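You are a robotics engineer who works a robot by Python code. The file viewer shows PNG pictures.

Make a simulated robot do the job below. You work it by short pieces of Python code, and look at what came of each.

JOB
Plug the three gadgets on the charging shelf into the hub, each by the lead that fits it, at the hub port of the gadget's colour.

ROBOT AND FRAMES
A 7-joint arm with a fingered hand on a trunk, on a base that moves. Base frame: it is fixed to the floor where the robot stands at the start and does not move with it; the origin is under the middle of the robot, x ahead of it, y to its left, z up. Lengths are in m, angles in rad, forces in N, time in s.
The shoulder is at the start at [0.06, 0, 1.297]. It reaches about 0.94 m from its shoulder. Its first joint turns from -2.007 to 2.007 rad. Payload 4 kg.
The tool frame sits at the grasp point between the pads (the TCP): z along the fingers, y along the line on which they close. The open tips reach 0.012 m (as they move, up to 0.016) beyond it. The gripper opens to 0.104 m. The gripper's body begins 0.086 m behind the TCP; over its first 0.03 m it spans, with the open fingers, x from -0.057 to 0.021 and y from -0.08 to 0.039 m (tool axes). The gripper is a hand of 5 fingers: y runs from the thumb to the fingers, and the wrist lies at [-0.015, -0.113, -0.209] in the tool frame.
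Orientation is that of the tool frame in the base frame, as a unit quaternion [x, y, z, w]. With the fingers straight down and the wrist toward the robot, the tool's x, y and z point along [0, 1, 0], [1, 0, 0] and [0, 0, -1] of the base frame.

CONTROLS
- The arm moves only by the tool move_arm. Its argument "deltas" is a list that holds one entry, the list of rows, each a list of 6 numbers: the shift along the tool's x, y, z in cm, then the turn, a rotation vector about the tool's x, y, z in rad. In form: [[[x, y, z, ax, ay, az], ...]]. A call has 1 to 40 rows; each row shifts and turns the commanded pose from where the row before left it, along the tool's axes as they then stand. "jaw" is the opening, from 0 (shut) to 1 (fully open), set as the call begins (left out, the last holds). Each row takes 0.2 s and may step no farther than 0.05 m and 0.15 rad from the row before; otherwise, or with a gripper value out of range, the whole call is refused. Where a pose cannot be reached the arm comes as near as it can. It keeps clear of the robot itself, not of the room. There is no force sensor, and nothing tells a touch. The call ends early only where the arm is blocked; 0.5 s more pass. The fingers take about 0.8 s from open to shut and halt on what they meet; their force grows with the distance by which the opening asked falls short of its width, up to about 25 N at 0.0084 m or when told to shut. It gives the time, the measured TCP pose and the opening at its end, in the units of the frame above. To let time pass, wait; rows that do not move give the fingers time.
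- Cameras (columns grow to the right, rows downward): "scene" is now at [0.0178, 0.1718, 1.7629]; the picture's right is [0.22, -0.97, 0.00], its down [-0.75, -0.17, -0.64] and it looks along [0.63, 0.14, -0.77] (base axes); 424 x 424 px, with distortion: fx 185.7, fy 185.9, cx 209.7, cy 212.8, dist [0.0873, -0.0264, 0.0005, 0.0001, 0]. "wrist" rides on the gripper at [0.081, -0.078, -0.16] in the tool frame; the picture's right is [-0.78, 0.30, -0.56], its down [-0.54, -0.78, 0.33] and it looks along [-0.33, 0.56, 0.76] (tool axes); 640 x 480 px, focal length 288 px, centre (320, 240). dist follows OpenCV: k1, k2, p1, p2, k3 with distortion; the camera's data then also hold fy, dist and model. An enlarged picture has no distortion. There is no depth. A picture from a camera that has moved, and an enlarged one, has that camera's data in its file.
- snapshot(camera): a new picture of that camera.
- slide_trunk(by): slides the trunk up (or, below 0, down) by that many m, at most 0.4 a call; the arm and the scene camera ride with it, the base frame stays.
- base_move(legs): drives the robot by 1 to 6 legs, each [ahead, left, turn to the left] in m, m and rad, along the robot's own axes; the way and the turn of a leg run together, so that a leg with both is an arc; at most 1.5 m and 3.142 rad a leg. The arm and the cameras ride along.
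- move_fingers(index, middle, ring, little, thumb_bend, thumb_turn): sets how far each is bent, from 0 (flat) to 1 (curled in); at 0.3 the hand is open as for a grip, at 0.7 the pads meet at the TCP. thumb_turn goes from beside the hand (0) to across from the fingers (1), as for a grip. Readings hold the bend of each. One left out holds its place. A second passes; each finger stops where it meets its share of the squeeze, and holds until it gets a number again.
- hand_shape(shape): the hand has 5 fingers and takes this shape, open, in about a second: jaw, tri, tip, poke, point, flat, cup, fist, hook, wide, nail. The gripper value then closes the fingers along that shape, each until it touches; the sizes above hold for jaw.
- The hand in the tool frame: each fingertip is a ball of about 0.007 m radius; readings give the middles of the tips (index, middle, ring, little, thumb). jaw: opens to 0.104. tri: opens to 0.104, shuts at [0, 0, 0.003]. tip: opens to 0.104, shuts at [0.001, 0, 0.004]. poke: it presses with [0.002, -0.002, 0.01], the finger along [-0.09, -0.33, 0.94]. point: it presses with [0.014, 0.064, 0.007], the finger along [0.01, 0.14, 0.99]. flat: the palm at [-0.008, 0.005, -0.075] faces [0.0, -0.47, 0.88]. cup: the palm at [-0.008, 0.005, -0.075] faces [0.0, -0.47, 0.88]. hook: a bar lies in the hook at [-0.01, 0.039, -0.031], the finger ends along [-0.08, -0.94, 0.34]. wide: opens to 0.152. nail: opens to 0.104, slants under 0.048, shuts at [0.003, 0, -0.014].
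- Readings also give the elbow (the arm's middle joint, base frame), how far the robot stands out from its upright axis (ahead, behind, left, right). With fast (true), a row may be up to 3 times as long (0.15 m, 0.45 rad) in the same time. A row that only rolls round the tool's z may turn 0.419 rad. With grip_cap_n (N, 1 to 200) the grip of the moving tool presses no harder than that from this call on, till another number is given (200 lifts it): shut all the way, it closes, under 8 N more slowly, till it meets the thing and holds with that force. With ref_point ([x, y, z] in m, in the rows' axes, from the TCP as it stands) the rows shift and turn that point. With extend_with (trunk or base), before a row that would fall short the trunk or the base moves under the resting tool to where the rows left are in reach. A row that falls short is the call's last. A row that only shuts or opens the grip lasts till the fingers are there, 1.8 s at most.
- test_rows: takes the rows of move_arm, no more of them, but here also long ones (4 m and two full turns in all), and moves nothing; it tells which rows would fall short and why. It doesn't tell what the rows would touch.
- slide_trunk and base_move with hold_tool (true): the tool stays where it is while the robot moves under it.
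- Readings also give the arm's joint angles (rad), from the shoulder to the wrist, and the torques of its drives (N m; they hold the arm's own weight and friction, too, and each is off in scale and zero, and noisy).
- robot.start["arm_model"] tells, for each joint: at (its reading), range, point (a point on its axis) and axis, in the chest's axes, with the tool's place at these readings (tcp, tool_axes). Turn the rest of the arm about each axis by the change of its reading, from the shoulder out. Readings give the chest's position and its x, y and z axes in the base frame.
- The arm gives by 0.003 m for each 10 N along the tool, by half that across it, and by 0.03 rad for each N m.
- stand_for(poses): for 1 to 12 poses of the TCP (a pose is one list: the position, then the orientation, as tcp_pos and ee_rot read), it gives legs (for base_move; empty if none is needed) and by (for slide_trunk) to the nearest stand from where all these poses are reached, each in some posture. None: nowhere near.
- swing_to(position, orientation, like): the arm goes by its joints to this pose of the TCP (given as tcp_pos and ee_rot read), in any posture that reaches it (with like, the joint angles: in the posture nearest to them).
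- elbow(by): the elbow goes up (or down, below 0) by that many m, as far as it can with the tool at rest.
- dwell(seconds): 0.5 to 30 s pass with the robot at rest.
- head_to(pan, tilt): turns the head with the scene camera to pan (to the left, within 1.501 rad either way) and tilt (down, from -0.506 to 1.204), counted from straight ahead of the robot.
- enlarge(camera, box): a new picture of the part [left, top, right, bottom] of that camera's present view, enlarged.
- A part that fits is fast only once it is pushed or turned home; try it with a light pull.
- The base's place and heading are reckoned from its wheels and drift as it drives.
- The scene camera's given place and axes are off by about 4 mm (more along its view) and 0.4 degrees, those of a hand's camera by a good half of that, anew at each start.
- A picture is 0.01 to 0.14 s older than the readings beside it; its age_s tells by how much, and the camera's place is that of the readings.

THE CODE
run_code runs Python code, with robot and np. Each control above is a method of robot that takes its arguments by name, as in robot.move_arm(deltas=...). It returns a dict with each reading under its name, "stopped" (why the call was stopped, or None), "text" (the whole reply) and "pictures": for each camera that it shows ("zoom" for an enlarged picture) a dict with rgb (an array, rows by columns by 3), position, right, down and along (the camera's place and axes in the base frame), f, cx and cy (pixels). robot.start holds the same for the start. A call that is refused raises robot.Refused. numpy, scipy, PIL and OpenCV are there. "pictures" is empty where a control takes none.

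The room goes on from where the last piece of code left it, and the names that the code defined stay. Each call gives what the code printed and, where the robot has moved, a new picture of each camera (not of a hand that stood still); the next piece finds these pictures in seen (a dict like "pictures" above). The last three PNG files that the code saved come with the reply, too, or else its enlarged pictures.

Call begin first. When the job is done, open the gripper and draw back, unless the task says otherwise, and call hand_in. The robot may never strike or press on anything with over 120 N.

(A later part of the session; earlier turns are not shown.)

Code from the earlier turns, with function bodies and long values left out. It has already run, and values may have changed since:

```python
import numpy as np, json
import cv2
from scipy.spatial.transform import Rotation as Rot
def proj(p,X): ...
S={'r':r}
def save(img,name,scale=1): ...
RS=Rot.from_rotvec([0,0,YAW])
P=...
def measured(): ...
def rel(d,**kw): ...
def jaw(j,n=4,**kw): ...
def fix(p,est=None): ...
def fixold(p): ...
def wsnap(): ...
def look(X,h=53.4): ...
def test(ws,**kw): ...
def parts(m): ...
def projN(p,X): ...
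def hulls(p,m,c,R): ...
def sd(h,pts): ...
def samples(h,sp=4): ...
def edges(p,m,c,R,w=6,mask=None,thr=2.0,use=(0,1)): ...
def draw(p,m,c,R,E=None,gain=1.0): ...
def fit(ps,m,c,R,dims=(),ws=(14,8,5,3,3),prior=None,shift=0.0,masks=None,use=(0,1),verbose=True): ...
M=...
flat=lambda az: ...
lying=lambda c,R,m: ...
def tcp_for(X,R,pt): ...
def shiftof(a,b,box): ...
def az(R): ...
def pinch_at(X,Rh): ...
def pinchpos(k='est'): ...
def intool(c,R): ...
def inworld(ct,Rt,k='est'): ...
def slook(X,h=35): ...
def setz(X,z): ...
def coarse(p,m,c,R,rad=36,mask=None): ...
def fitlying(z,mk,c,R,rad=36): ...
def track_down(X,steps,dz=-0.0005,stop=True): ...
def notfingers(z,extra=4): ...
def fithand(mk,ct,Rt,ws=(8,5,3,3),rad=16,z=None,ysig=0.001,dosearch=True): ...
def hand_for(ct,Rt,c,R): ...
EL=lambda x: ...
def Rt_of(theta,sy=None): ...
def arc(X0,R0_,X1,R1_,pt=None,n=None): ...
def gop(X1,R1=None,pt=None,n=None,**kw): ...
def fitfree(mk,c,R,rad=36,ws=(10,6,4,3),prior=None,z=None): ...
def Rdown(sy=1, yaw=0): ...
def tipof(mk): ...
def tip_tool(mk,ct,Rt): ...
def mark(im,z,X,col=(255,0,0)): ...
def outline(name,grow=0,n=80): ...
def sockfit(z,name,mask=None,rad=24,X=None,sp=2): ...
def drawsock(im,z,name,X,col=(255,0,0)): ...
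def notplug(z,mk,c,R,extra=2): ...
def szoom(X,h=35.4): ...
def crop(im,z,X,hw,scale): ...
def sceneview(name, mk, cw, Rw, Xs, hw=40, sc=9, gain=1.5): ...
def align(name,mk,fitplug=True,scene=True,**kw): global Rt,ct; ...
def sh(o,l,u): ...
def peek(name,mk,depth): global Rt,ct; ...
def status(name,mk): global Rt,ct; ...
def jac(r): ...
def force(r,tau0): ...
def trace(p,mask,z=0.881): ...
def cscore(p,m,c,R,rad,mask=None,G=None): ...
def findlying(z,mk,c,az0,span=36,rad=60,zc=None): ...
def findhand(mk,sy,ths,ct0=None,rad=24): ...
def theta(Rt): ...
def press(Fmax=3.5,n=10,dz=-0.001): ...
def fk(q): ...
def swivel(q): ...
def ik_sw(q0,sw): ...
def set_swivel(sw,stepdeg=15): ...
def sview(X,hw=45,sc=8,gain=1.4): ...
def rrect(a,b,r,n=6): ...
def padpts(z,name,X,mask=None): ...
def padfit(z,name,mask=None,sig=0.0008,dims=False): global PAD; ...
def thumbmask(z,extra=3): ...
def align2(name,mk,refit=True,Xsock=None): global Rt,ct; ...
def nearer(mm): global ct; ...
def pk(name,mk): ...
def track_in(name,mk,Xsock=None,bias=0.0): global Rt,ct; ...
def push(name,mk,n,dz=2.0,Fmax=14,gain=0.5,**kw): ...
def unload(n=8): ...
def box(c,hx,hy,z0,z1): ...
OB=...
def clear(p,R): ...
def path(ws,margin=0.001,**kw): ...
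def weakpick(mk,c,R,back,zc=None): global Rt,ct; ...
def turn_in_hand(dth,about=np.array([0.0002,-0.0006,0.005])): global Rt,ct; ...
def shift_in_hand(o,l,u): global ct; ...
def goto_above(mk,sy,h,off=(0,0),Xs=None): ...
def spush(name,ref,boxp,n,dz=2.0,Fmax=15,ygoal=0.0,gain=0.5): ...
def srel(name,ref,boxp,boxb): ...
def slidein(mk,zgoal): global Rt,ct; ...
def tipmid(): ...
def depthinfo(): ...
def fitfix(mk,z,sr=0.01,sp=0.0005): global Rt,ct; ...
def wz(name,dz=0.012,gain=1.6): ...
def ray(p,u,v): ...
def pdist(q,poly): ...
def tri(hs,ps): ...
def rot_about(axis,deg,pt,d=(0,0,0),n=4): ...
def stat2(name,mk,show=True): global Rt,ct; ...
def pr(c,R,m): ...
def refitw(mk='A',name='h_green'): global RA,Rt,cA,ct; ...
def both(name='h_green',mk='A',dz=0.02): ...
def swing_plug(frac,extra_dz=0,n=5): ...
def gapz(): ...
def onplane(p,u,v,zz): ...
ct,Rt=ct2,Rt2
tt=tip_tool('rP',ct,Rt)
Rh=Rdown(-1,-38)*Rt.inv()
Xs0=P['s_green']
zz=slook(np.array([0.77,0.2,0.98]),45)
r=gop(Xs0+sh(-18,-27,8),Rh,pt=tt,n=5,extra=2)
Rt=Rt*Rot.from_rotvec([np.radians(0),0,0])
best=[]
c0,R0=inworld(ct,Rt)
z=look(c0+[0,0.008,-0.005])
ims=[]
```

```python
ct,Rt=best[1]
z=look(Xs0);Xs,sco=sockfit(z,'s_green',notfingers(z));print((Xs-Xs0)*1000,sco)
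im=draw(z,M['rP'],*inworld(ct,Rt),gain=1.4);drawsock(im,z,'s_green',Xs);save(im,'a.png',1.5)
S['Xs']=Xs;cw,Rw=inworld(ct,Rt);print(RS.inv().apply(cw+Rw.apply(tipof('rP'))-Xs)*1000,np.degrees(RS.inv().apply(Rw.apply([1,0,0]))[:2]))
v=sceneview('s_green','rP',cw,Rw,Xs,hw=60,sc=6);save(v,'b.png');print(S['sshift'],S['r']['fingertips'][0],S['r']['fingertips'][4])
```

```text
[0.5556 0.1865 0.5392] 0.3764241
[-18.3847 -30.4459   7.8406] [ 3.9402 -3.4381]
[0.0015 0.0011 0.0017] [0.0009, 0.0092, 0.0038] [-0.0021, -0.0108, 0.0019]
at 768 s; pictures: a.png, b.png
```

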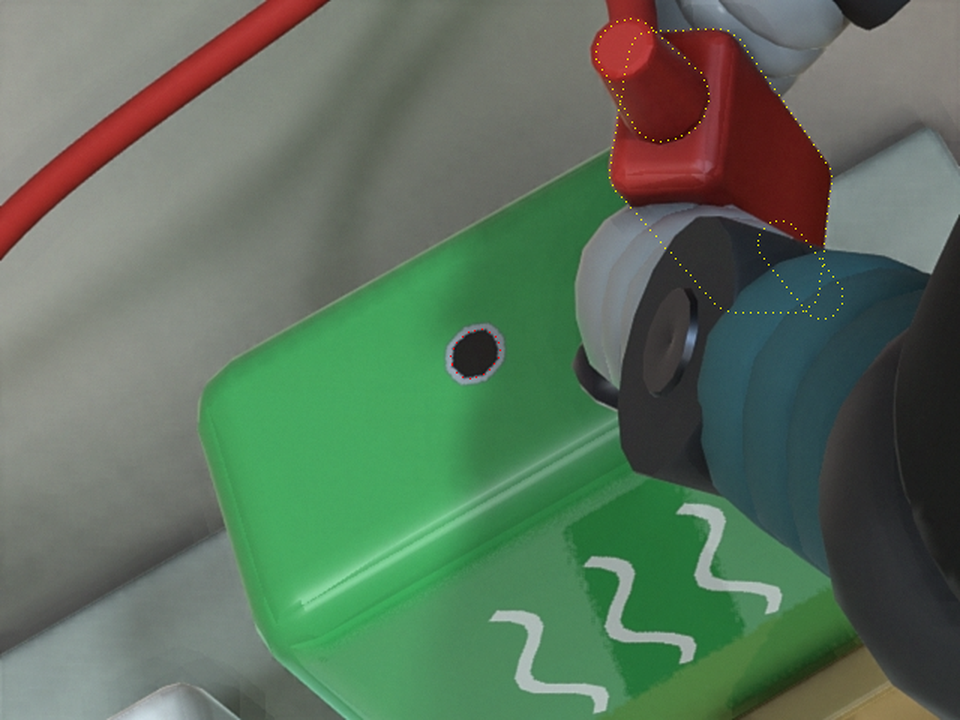

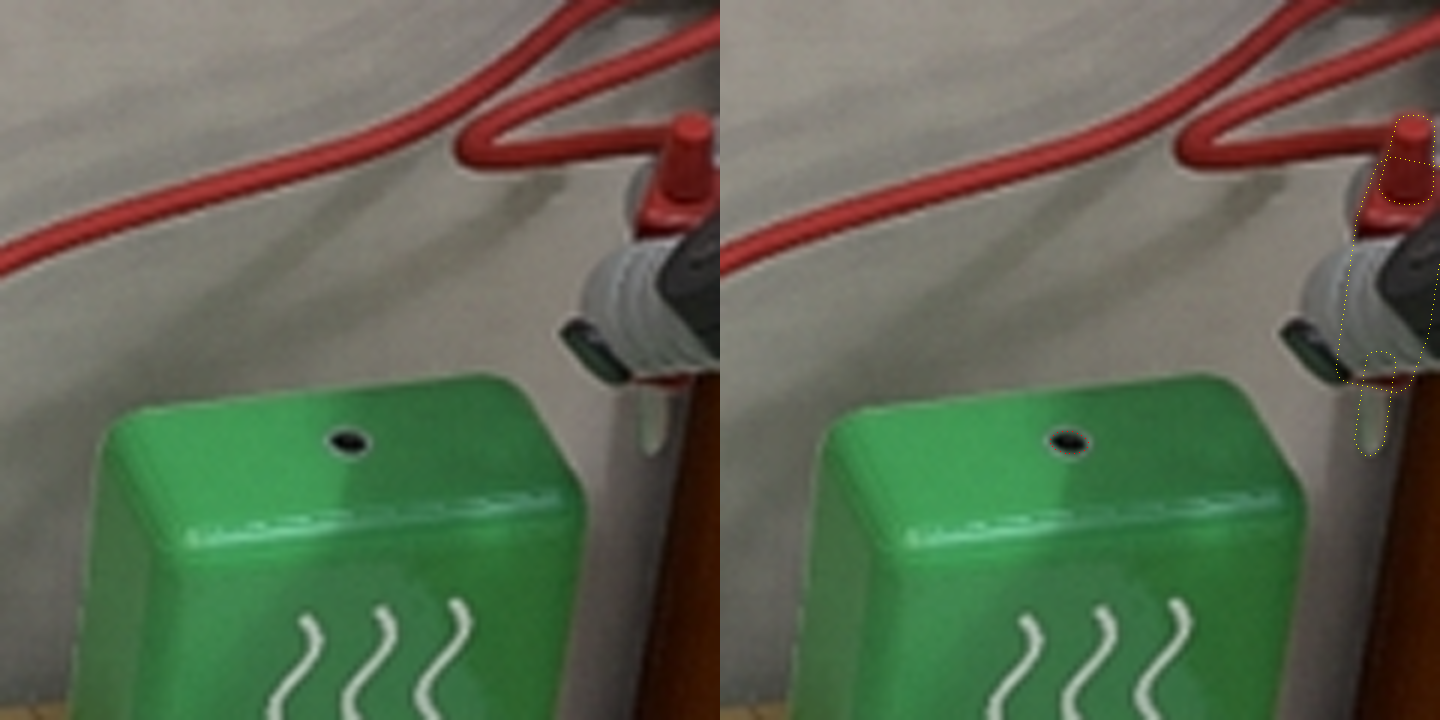

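```python
def above(mk,h,off=(0,0),n=4):
    cw,Rw=inworld(ct,Rt);a=Rw.apply([1,0,0]);v=np.cross(a,[0,0,-1.]);Q=Rot.from_rotvec(v)
    corr=S['cmd'][0]-S['est'][0]
    return gop(S['Xs']+corr+sh(off[0],off[1],h),Q*S['cmd'][1],pt=tip_tool(mk,ct,Rt),n=n,extra=2,contact=True)
def chk(fitp=True,hw=40,sc=9):
    global ct,Rt
    if fitp:
        c0,R0_=inworld(ct,Rt);z=look(c0+[0,0,-0.003]);ray_=(c0-z['position']);ray_/=np.linalg.norm(ray_)
        pr=lambda c,R,m:np.r_[(c-c0)@ray_/0.0003,(R*R0_.inv()).as_rotvec()/0.04]
        m,c,R,ims=fit([z],M['rP'],c0,R0_,prior=pr,ws=(8,5,3,3),masks=[notfingers(z)],use=(0,2),verbose=False);ct,Rt=intool(c,R);S['imw']=np.clip(ims[0]*1.5,0,255).astype(np.uint8)
    cw,Rw=inworld(ct,Rt);d=RS.inv().apply(cw+Rw.apply(tipof('rP'))-S['Xs'])*1000;t=np.degrees(RS.inv().apply(Rw.apply([1,0,0]))[:2])
    print('tip-socket',d.round(2),'tilt',t.round(1),'ct',(ct*1000).round(1),'dev',(S['dev']*1000).round(1));return d,t
r=above('rP',7,n=6);chk()
r=above('rP',2.5,n=2);chk()
save(S['imw'],'a.png',1.5);save(sceneview('s_green','rP',*inworld(ct,Rt),S['Xs']),'b.png');print(S['sshift'])
```

```text
t 769.6 at [0.8167 0.1767 1.0137] dev mm [-1.1 -0.2  0.5] deg [-0.2  0.1  0.1] open 0.0059
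tip-socket [-0.91 -1.06  7.66] tilt [ 0.1 -2. ] ct [-3.7 -0.2  4.2] dev [-1.1 -0.2  0.5]
t 770.7 at [0.8177 0.1769 1.0086] dev mm [-1.   0.2  0.6] deg [ 0.1 -0.2  0.1] open 0.0059
tip-socket [-0.    0.37  2.55] tilt [-0.   0.2] ct [-3.8 -0.2  4.2] dev [-1.   0.2  0.6]
[0.0016 0.001  0.0019]
at 771 s; pictures: scene, wrist, a.png, b.png
```

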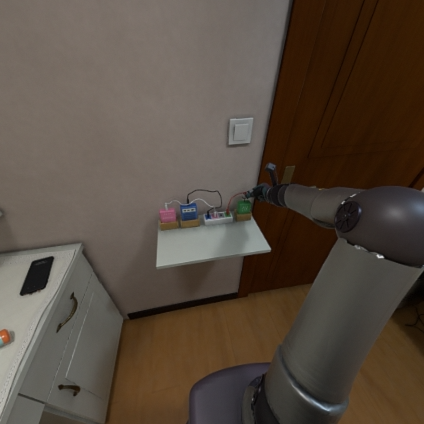

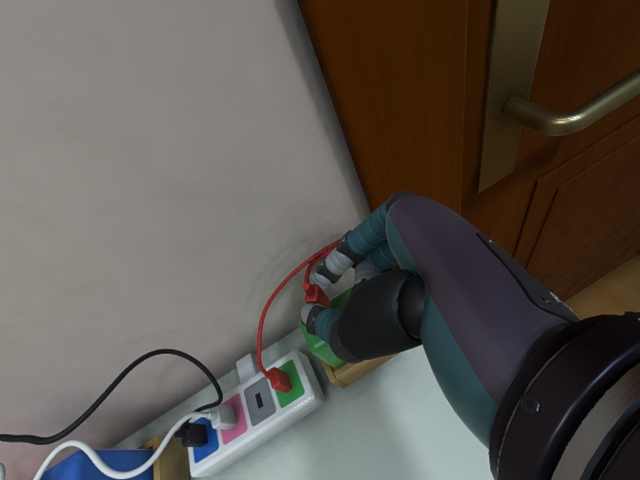

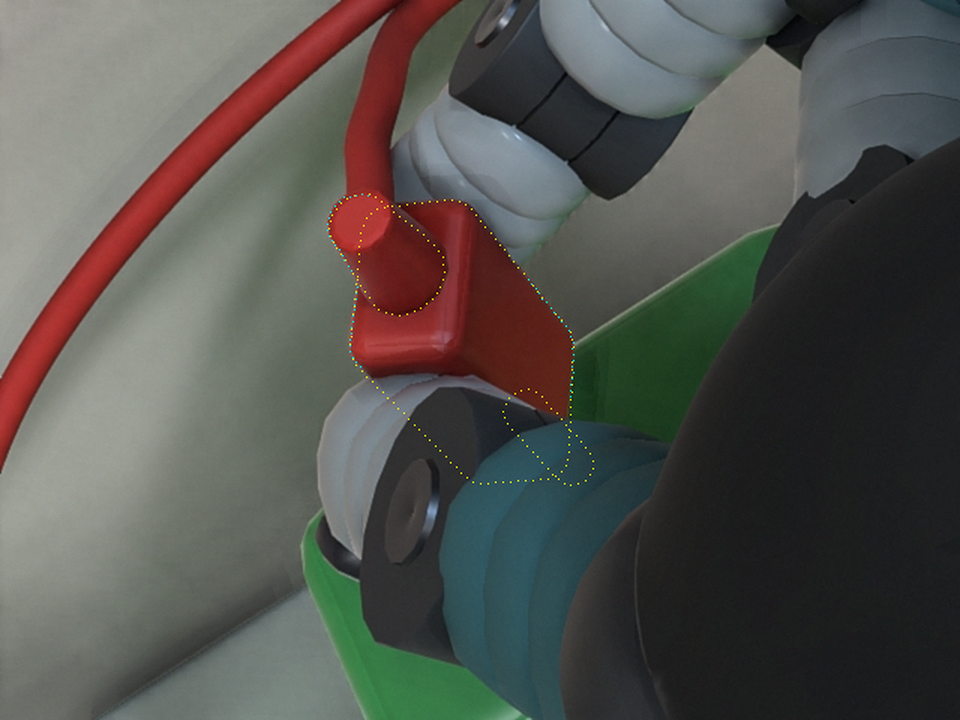

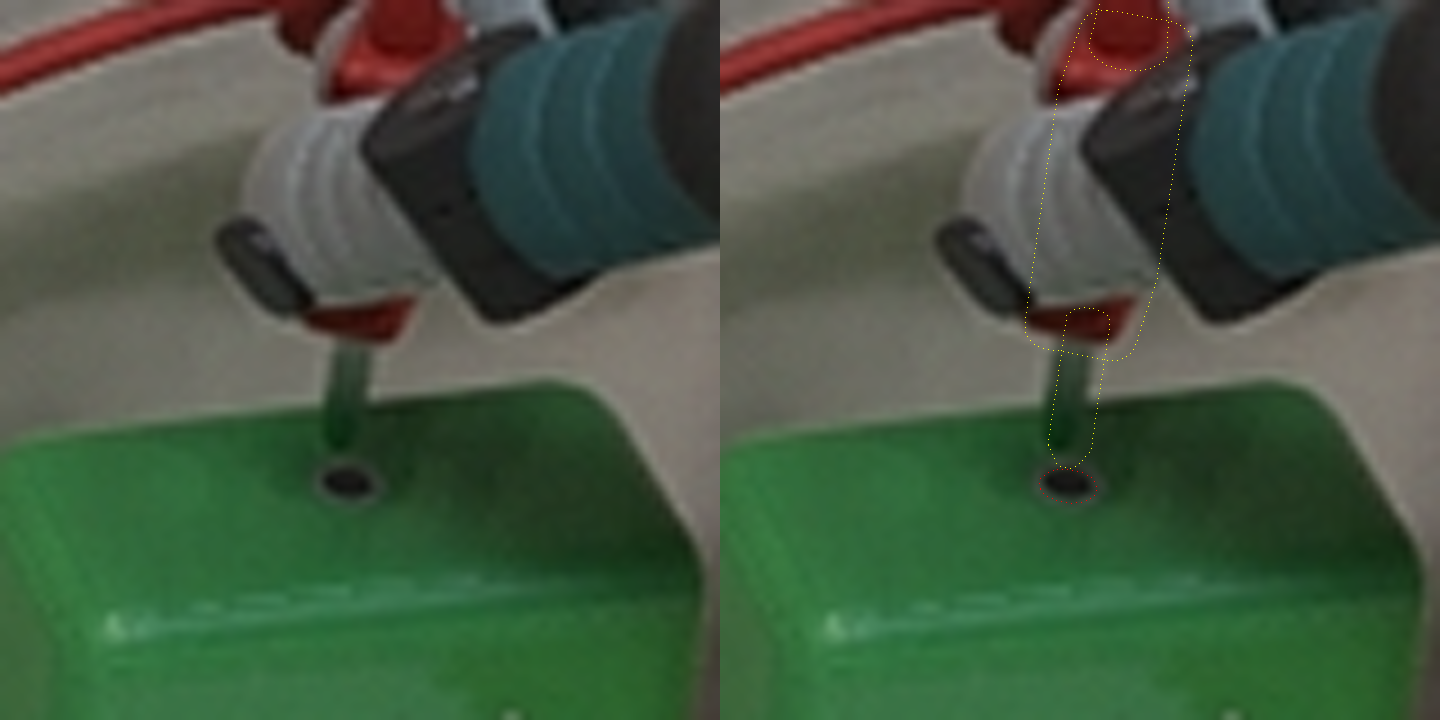

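```python
zA=z  # earlier wrist view with the hole visible
zB=look(Xs0+[0,0,0.01])
def green_edges(p):
    im=cv2.GaussianBlur(p['rgb'].astype(np.float32),(0,0),0.8);g=(im[...,1]-(im[...,0]+im[...,2])/2)/(im.sum(2)+20)
    out={'back':[],'left':[]}
    from scipy.ndimage import map_coordinates
    for nm,pts,nrm in (('back',[(14,y) for y in np.arange(-20,21,2.)],np.array([1.,0])),('left',[(x,26) for x in np.arange(-8,9,1.5)],np.array([0,1.]))):
        for x,y in pts:
            ss=np.arange(-4,4.01,0.05);Xq=[Xs0+sh(x+nrm[0]*s,y+nrm[1]*s,-1.5) for s in ss];uv=np.array([proj(p,X) for X in Xq])
            if uv.min()<2 or uv[:,0].max()>637 or uv[:,1].max()>477: continue
            val=map_coordinates(g,[uv[:,1],uv[:,0]],order=1);rr=map_coordinates(im[...,0]-im[...,2],[uv[:,1],uv[:,0]],order=1)
            if val[:20].min()<0.08 or abs(val[-20:]).max()>0.035: continue
            th=(val[:20].mean()+val[-20:].mean())/2;k=np.argmax(val<th);out[nm].append((x if nm=='left' else y,round(ss[k],2)))
    return out
print(green_edges(zA));print(green_edges(zB));save(np.clip(np.hstack([zA['rgb'],zB['rgb']])*1.4,0,255).astype(np.uint8),'a.png',1.2)
```

```text
{'back': [(np.float64(-16.0), np.float64(0.35)), (np.float64(-14.0), np.float64(0.3)), (np.float64(-12.0), np.float64(0.35)), (np.float64(-10.0), np.float64(0.4)), (np.float64(-8.0), np.float64(0.4)), (np.float64(-6.0), np.float64(0.35)), (np.float64(-4.0), np.float64(0.45)), (np.float64(-2.0), np.float64(0.45)), (np.float64(0.0), np.float64(0.45)), (np.float64(2.0), np.float64(0.45)), (np.float64(4.0), np.float64(0.5)), (np.float64(6.0), np.float64(0.45)), (np.float64(8.0), np.float64(0.45)), (np.float64(10.0), np.float64(0.45)), (np.float64(12.0), np.float64(0.45)), (np.float64(14.0), np.float64(0.45)), (np.float64(16.0),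 np.float64(0.45)), (np.float64(18.0), np.float64(0.45)), (np.float64(20.0), np.float64(0.45))], 'left': [(np.float64(-8.0), np.float64(0.8)), (np.float64(-6.5), np.float64(0.8)), (np.float64(-5.0), np.float64(0.8)), (np.float64(-3.5), np.float64(0.8)), (np.float64(-2.0), np.float64(0.8)), (np.float64(-0.5), np.float64(0.8)), (np.float64(1.0), np.float64(0.8)), (np.float64(2.5), np.float64(0.8)), (np.float64(4.0), np.float64(0.8)), (np.float64(5.5), np.float64(0.8)), (np.float64(7.0), np.float64(0.85)), (np.float64(8.5), np.float64(0.85))]}
{'back': [(np.float64(-20.0), np.float64(-0.6)), (np.float64(-18.0), np.float64(-0.6)), (np.float64(-16.0), np.float64(-0.65)), (np.float64(-14.0), np.float64(-0.7)), (np.float64(-12.0), np.float64(-0.7)), (np.float64(-10.0), np.float64(-0.7)), (np.float64(-8.0), np.float64(-0.7)), (np.float64(-6.0), np.float64(-0.7)), (np.float64(-4.0), np.float64(-0.75))], 'left': [(np.float64(-8.0), np.float64(0.6)), (np.float64(-6.5), np.float64(0.6)), (np.float64(-5.0), np.float64(0.6)), (np.float64(-3.5), np.float64(0.6)), (np.float64(-2.0), np.float64(0.6))]}
at 771 s; pictures: a.png
```

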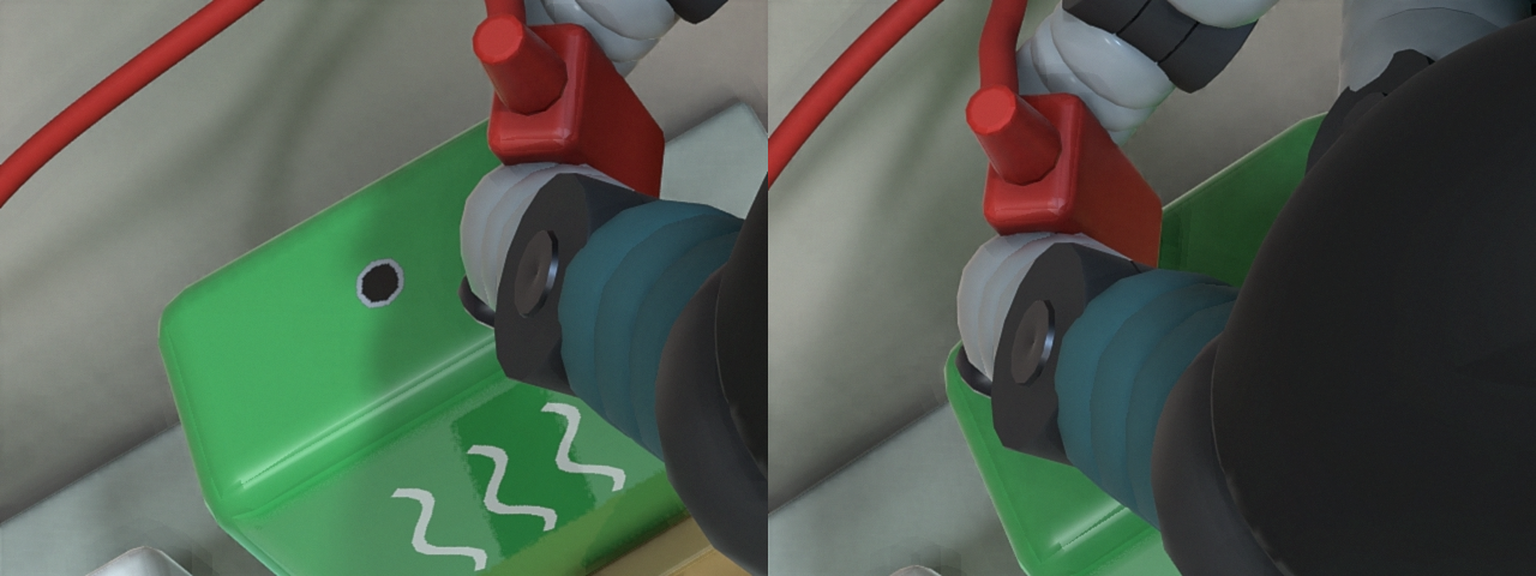

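```python
r=rel(sh(-0.2,-1.1,-3.0),step=0.001,extra=2,contact=True)
tau0=np.array(S['r']['joint torques']);chk()
a1=sceneview('s_green','rP',*inworld(ct,Rt),S['Xs']);save(a1,'b.png');print(green_edges(look(Xs0+[0,0,0.01])))
```

```text
t 771.9 at [0.8184 0.1763 1.0047] dev mm [-0.2  0.7 -0.3] deg [ 0.1 -0.2  0.1] open 0.0059
tip-socket [ 0.58 -0.29 -1.37] tilt [-0.2  0.2] ct [-3.8 -0.2  4.2] dev [-0.2  0.7 -0.3]
{'back': [(np.float64(-20.0), np.float64(-0.45)), (np.float64(-18.0), np.float64(-0.45)), (np.float64(-16.0), np.float64(-0.5)), (np.float64(-14.0), np.float64(-0.55)), (np.float64(-12.0), np.float64(-0.55)), (np.float64(-10.0), np.float64(-0.55)), (np.float64(-8.0), np.float64(-0.6)), (np.float64(-6.0), np.float64(-0.6))], 'left': [(np.float64(-8.0), np.float64(0.65)), (np.float64(-6.5), np.float64(0.7)), (np.float64(-5.0), np.float64(0.7)), (np.float64(-3.5), np.float64(0.7)), (np.float64(-2.0), np.float64(0.65)), (np.float64(-0.5), np.float64(0.7)), (np.float64(1.0), np.float64(0.7)), (np.float64(2.5), np.float64(0.7)), (np.float64(4.0), np.float64(0.7))]}
at 772 s; pictures: scene, wrist, b.png
```

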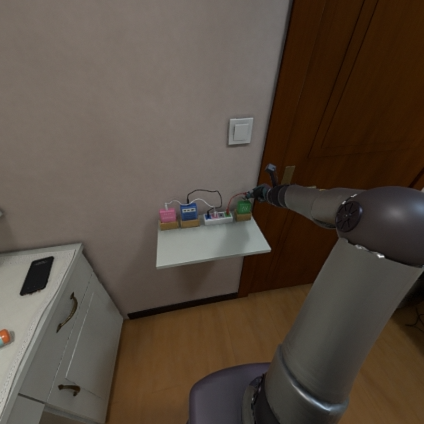

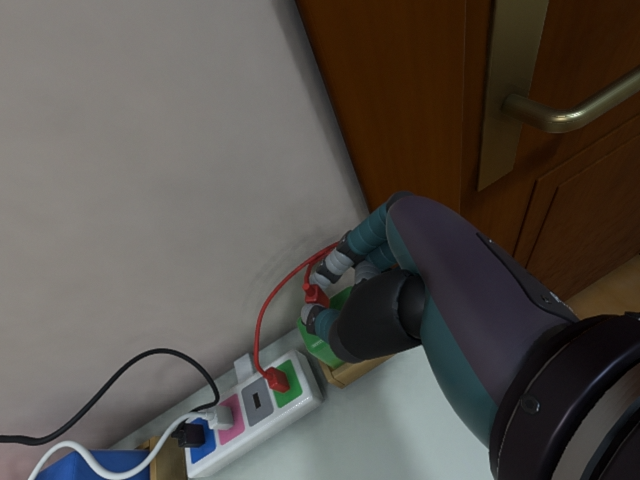

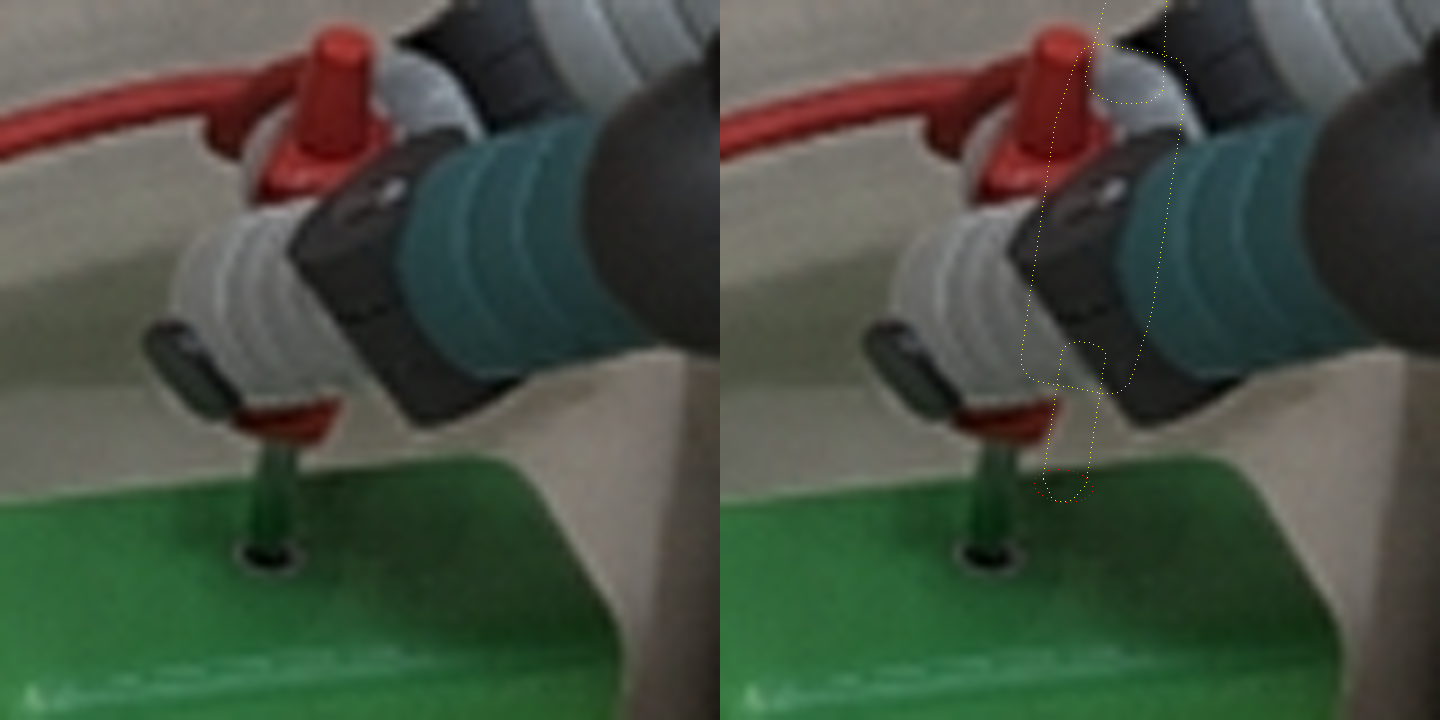

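```python
S['sshift']=np.array([0.0016,0.001,0.0019])
def hv(dz=0.016,name='s_green'): return sview(P[name]+[0,0,dz],42,8,gain=1.6)['rgb']
r=rel(sh(-0.5,0.15,-0.8),step=0.001,extra=1,contact=True);print(force(r,tau0).round(1))
r=rel(sh(0,0,-1.6),step=0.001,extra=1,contact=True);print(force(r,tau0).round(1));chk();a1=hv()
r=rel(sh(0,0,-1.6),step=0.001,extra=1,contact=True);print(force(r,tau0).round(1));chk();a2=hv()
save(np.hstack([a1,a2]),'b.png')
```

```text
t 772.6 at [0.8183 0.1765 1.0041] dev mm [ 0.2  0.8 -0.1] deg [ 0.2 -0.2  0.1] open 0.0059
[ 1.   0.4 -1.1]
t 773.3 at [0.8172 0.1765 1.0029] dev mm [-0.9  0.8  0.3] deg [ 0.1 -0.3  0.1] open 0.0059
[0.2 0.  0.1]
tip-socket [-0.82 -0.34 -3.12] tilt [-0.9 -0.5] ct [-3.8 -0.1  4.2] dev [-0.9  0.8  0.3]
t 774.0 at [0.8168 0.1765 1.0021] dev mm [-1.3  0.8  1.1] deg [ 0.2 -0.2  0.1] open 0.0059
[0.8 0.3 1.5]
tip-socket [-1.19 -0.4  -3.98] tilt [-1.  -0.7] ct [-3.7 -0.   4.2] dev [-1.3  0.8  1.1]
at 774 s; pictures: scene, wrist, b.png
```

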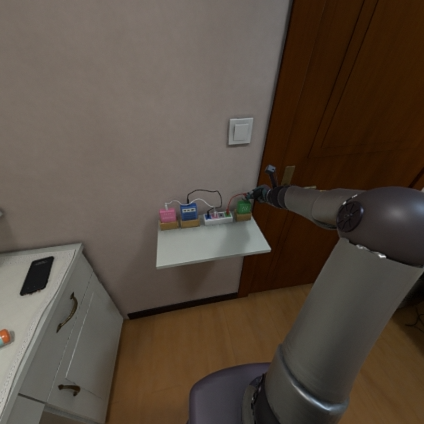

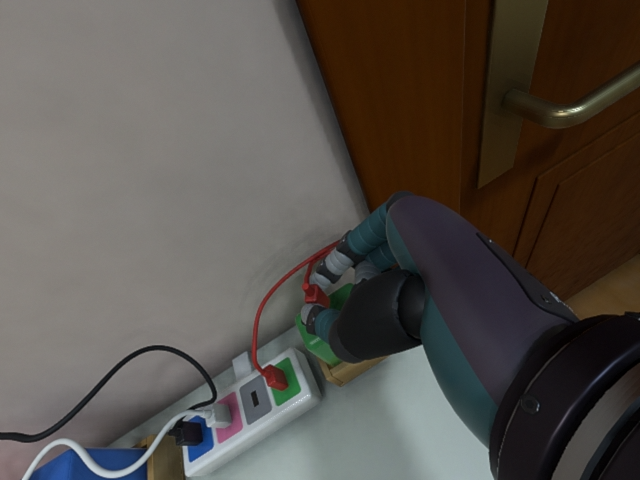

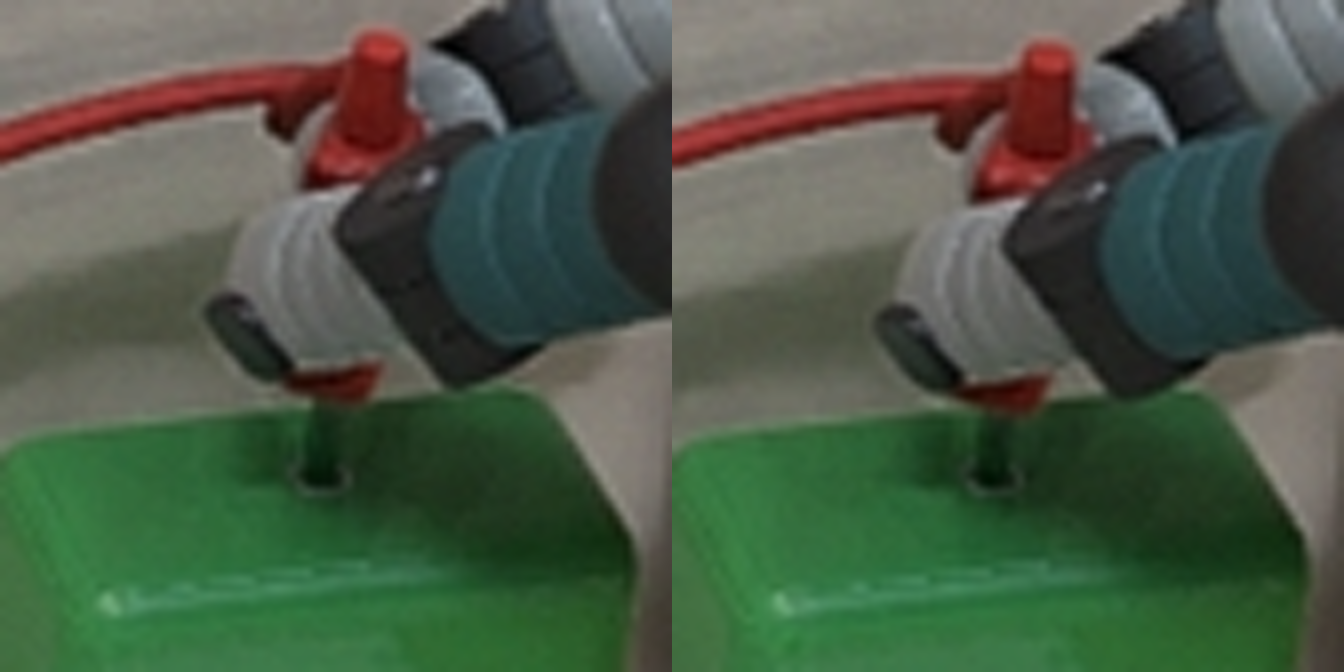

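```python
d,t=chk()
for k in range(6):
    r=rel(sh(float(np.clip(t[0]*0.15,-0.6,0.6)),float(np.clip(t[1]*0.15,-0.6,0.6)),-2),step=0.001,extra=1,contact=True,quiet=True)
    F=force(r,tau0);print('F',F.round(1),end=' ');d,t=chk()
    if F[2]>11 or abs(t).max()>5: break
save(np.hstack([cv2.resize(S['imw'],(896,672)),hv()]),'b.png')
```

```text
tip-socket [-1.16 -0.38 -4.  ] tilt [-1.  -0.7] ct [-3.7 -0.   4.2] dev [-1.3  0.8  1.1]
F [0.5 0.1 2.9] tip-socket [ 0.21  0.14 -6.36] tilt [-1.1  0.7] ct [-3.4 -0.   4.4] dev [0.  0.6 0.5]
F [ 2.5 -0.   2.6] tip-socket [-0.36 -0.13 -9.34] tilt [-2.2 -0.7] ct [-3.4  0.   4.4] dev [ 0.1  0.9 -0.5]
F [ 1.2 -0.1  5.3] tip-socket [ 0.56 -0.89 -9.76] tilt [-1.1 -0.2] ct [-3.2  0.1  4.5] dev [0.7 0.  1.1]
t 777.8 at [0.8178 0.1749 0.9963] dev mm [ 0.5 -0.7  3.3] deg [ 0.2 -0.5  0.1] open 0.0059
F [ 2.8 -0.3  5.3] tip-socket [ 0.46 -1.43 -9.4 ] tilt [-0.6 -0.1] ct [-3.1  0.1  4.6] dev [ 0.5 -0.7  3.3]
t 778.8 at [0.8167 0.1763 0.9946] dev mm [-0.5  0.8  3.6] deg [ 0.2 -0.5  0. ] open 0.0059
F [ 1.3 -0.1  7.9] tip-socket [ -0.63   0.21 -10.99] tilt [-1.3 -0.1] ct [-2.8  0.1  4.7] dev [-0.5  0.8  3.6]
t 779.9 at [0.8161 0.1754 0.9937] dev mm [-0.9 -0.1  4.7] deg [ 0.2 -0.6  0. ] open 0.0059
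F [ 1.4 -0.4 10.1] tip-socket [ -0.67  -0.09 -11.72] tilt [-0.5  0.7] ct [-2.5  0.2  4.9] dev [-0.9 -0.1  4.7]
at 780 s; pictures: scene, wrist, b.png
```

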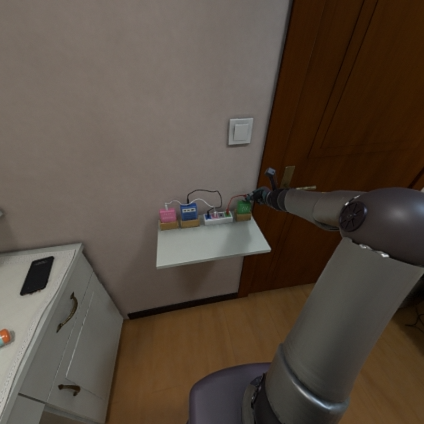

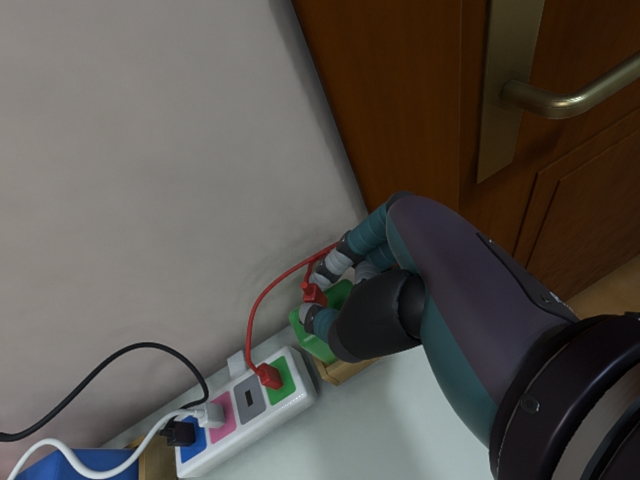

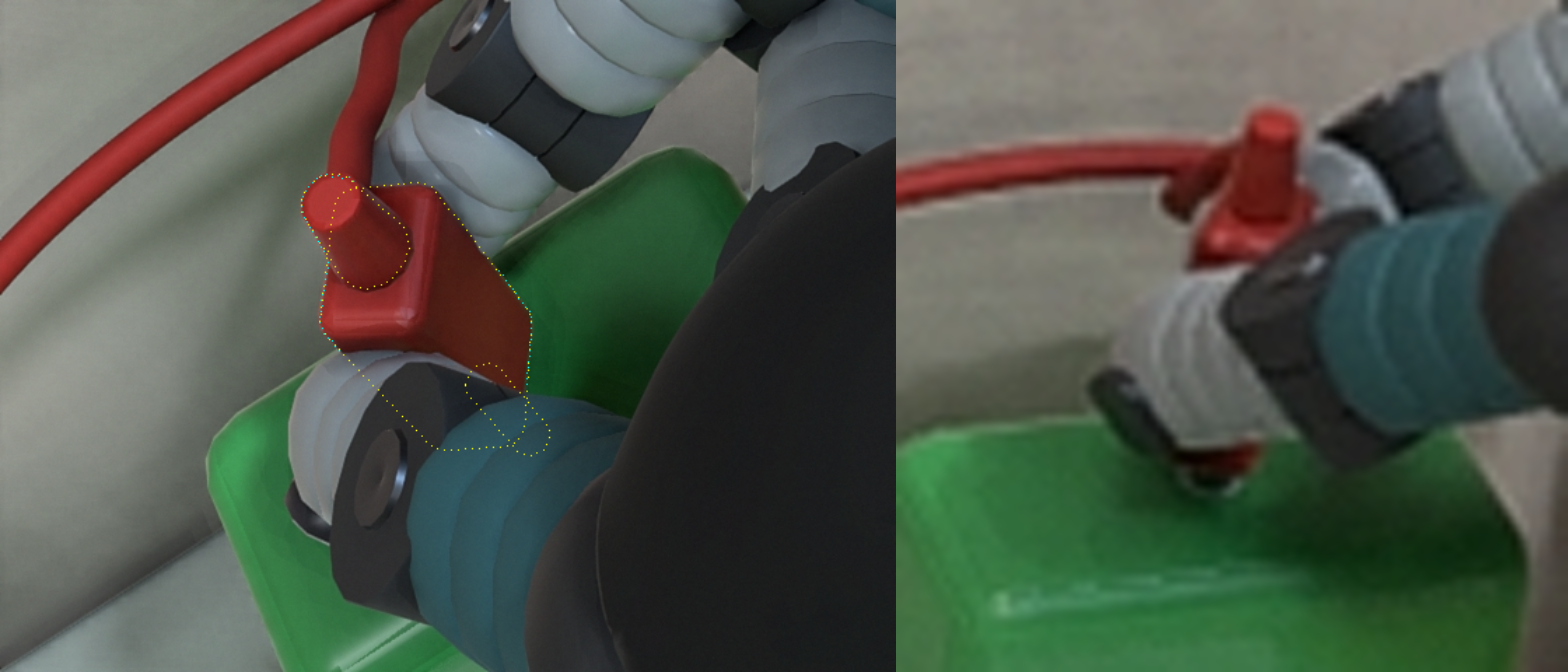

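```python
for k in range(5):
    r=rel(sh(float(np.clip(t[0]*0.15,-0.6,0.6)),float(np.clip(t[1]*0.15,-0.6,0.6)),-2),step=0.001,extra=1,contact=True,quiet=True)
    F=force(r,tau0);print('F',F.round(1),end=' ');d,t=chk()
    if F[2]>15 or abs(t).max()>5: break
save(np.hstack([cv2.resize(S['imw'],(896,672)),hv()]),'b.png')
```

```text
t 780.9 at [0.8172 0.1755 0.9904] dev mm [ 0.3 -0.1  3.4] deg [ 0.2 -0.5 -0. ] open 0.0059
F [ 3.  -0.3  8.3] tip-socket [  0.57  -0.02 -15.09] tilt [-0.2  0.8] ct [-2.5  0.1  4.9] dev [ 0.3 -0.1  3.4]
t 781.8 at [0.8173 0.1757 0.9893] dev mm [ 0.4 -0.1  4.3] deg [ 0.2 -0.6  0. ] open 0.0059
F [ 2.7 -0.4  9.7] tip-socket [  0.39  -0.39 -16.22] tilt [-0.8 -0.3] ct [-2.5  0.2  4.9] dev [ 0.4 -0.1  4.3]
t 782.7 at [0.8162 0.176  0.9889] dev mm [-0.5  0.3  5.9] deg [ 0.2 -0.7  0.1] open 0.0059
F [ 2.9 -0.9 11.9] tip-socket [ -0.3    0.06 -16.4 ] tilt [-0.6 -0.4] ct [-2.3  0.3  5. ] dev [-0.5  0.3  5.9]
t 783.6 at [0.8165 0.1763 0.9878] dev mm [-0.2  0.7  6.8] deg [ 0.2 -0.8  0. ] open 0.0058
F [ 3.4 -0.8 14.5] tip-socket [  0.55   0.53 -17.08] tilt [-0.7 -0.6] ct [-1.5  0.5  5.3] dev [-0.2  0.7  6.8]
t 784.8 at [0.8156 0.1761 0.9867] dev mm [-1.   0.6  7.7] deg [ 0.2 -0.8  0.2] open 0.0058
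F [ 2.4 -1.3 15.9] tip-socket [  0.02   0.94 -17.67] tilt [-1.3 -0.6] ct [-0.6  0.6  5.7] dev [-1.   0.6  7.7]
at 785 s; pictures: scene, wrist, b.png
```

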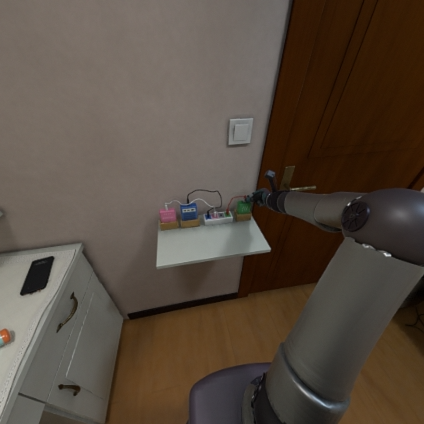

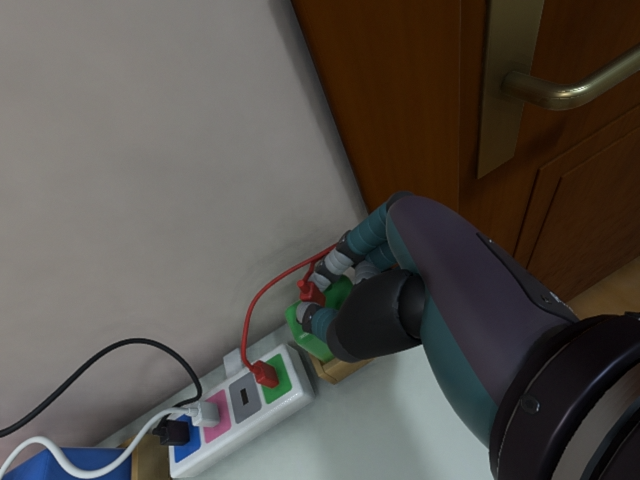

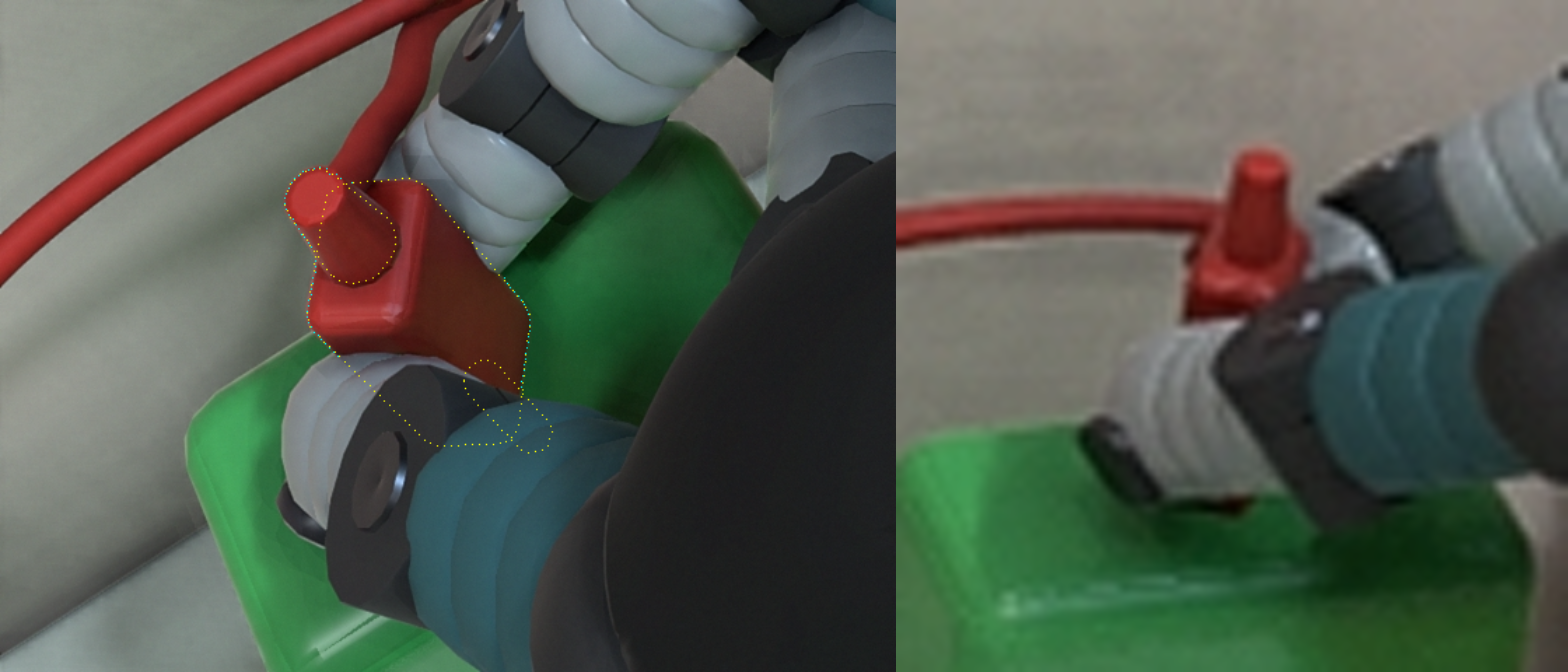

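```python
unload();a1=hv();chk()
r=rel(sh(0,0,1.8),step=0.001,extra=1,contact=True);print(force(r,tau0).round(1));a2=hv();chk()
save(np.hstack([a1,a2]),'b.png')
for nm,box in (('plug',None),):
    pass
def sft(a,b,box):
    x0,y0,x1,y1=box;res=cv2.matchTemplate(b,a[y0:y1,x0:x1],cv2.TM_CCOEFF_NORMED);k=np.unravel_index(res.argmax(),res.shape);return k[1]-x0,k[0]-y0,round(float(res.max()),2)
print('plug',sft(a1,a2,(290,130,420,300)),'gadget',sft(a1,a2,(40,520,300,640)))
```

```text
t 785.8 at [0.8161 0.1755 0.9867] dev mm [-0.5 -0.   4.7] deg [ 0.2 -0.7  0. ] open 0.0058
unloaded [ 2.7 -1.  -0. ] [-0.   0.9 -0.2]
tip-socket [  0.17   0.51 -16.55] tilt [-1.  -0.5] ct [-1.9  0.4  5.1] dev [-0.   0.9 -0.2]
t 789.9 at [0.8161 0.1767 0.9886] dev mm [-0.5  1.2 -1.9] deg [ 0.1 -0.2  0.1] open 0.0047
[ 2.7 -0.1 -3. ]
tip-socket [ -0.31   0.48 -16.65] tilt [-0.6 -0.7] ct [-2.2  0.5  4.9] dev [-0.5  1.2 -1.9]
plug (np.int64(-10), np.int64(0), 0.96) gadget (np.int64(-8), np.int64(3), 0.97)
at 790 s; pictures: scene, wrist, b.png
```

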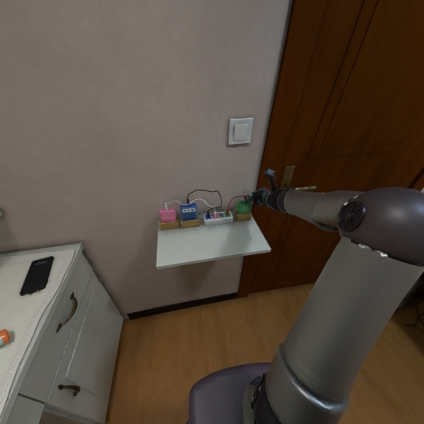

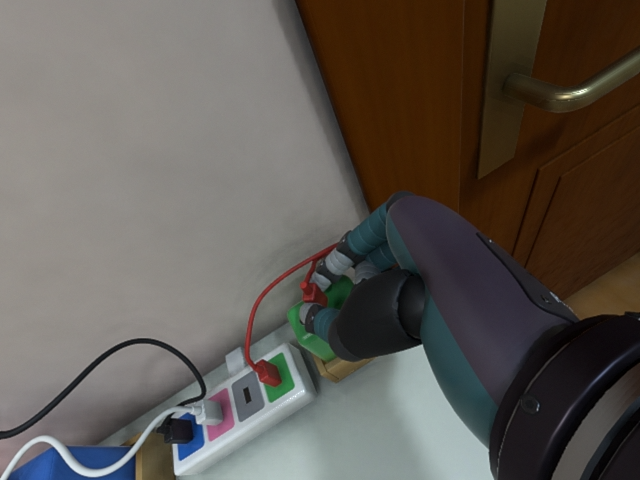

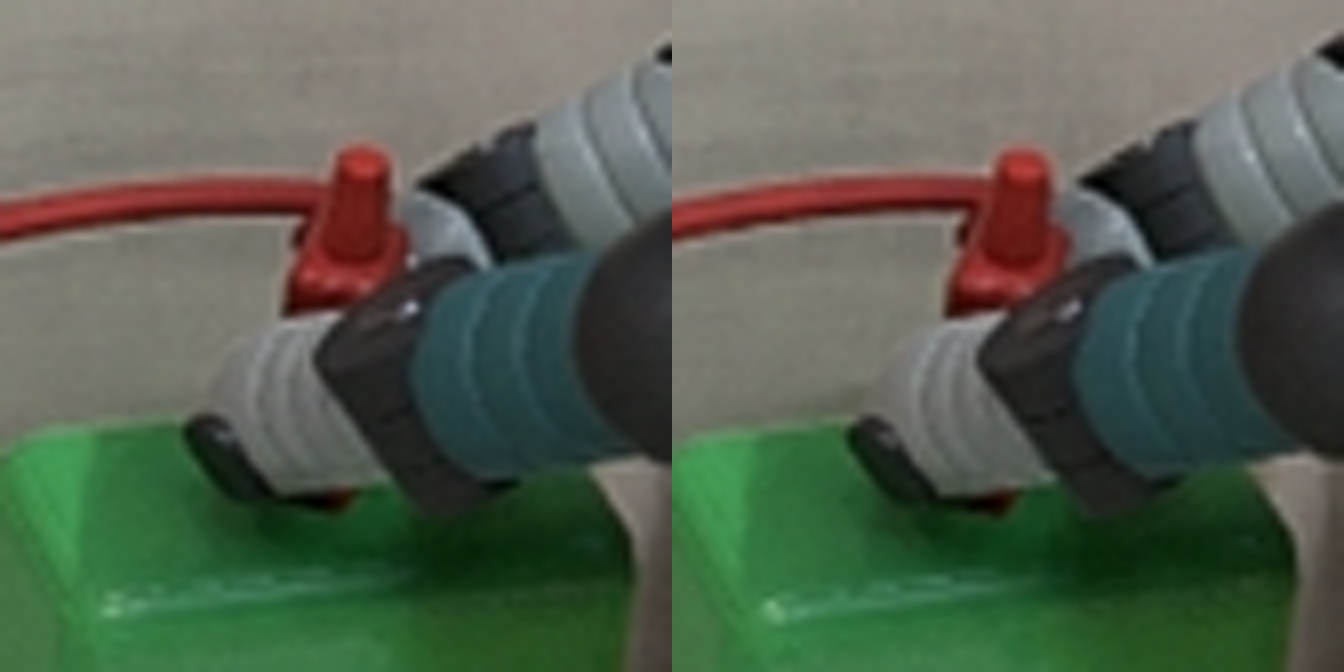

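```python
r=rel(sh(0,0,-5),step=0.001,extra=1,contact=True);print(force(r,tau0).round(1))
r=rel(sh(0,0,2.8),step=0.001,extra=1,contact=True);print(force(r,tau0).round(1))
r=jaw(0.2,6)
zt=S['cmd'][1].apply([0,0,1])
r=rel(-zt*0.03,step=0.005,extra=1);w1=np.clip(look(Xs0+[0,0,0.012])['rgb']*1.5,0,255).astype(np.uint8)
r=rel(-zt*0.04+sh(-30,0,0),step=0.01,extra=1)
save(w1,'a.png',1.3)
zz=slook(np.array([0.81,0.33,0.97]),50);save(np.clip(zz['rgb']*1.3,0,255).astype(np.uint8),'b.png',2.5)
OB['rP']=(RS.inv().apply(P['s_green']+[0,0,0.0175]),np.array([0.007,0.007,0.0175]))
```

```text
t 791.3 at [0.8163 0.1755 0.9878] dev mm [-0.3 -0.1  2.2] deg [ 0.2 -0.6 -0. ] open 0.0047
[ 1.9 -0.3  6.2]
t 792.4 at [0.8167 0.1762 0.9876] dev mm [ 0.1  0.7 -0.7] deg [ 0.2 -0.4  0.2] open 0.0047
[ 3.7 -0.3  1. ]
t 796.0 at [0.8019 0.1558 1.0038] dev mm [-0.6  0.5 -1.8] deg [ 0.2 -0.3  0.1] open 0.0218
t 798.1 at [0.7532 0.1278 1.0265] dev mm [-0.5  1.1 -1.5] deg [ 0.1 -0.2  0.1] open 0.0218
at 798 s; pictures: scene, wrist, a.png, b.png
```

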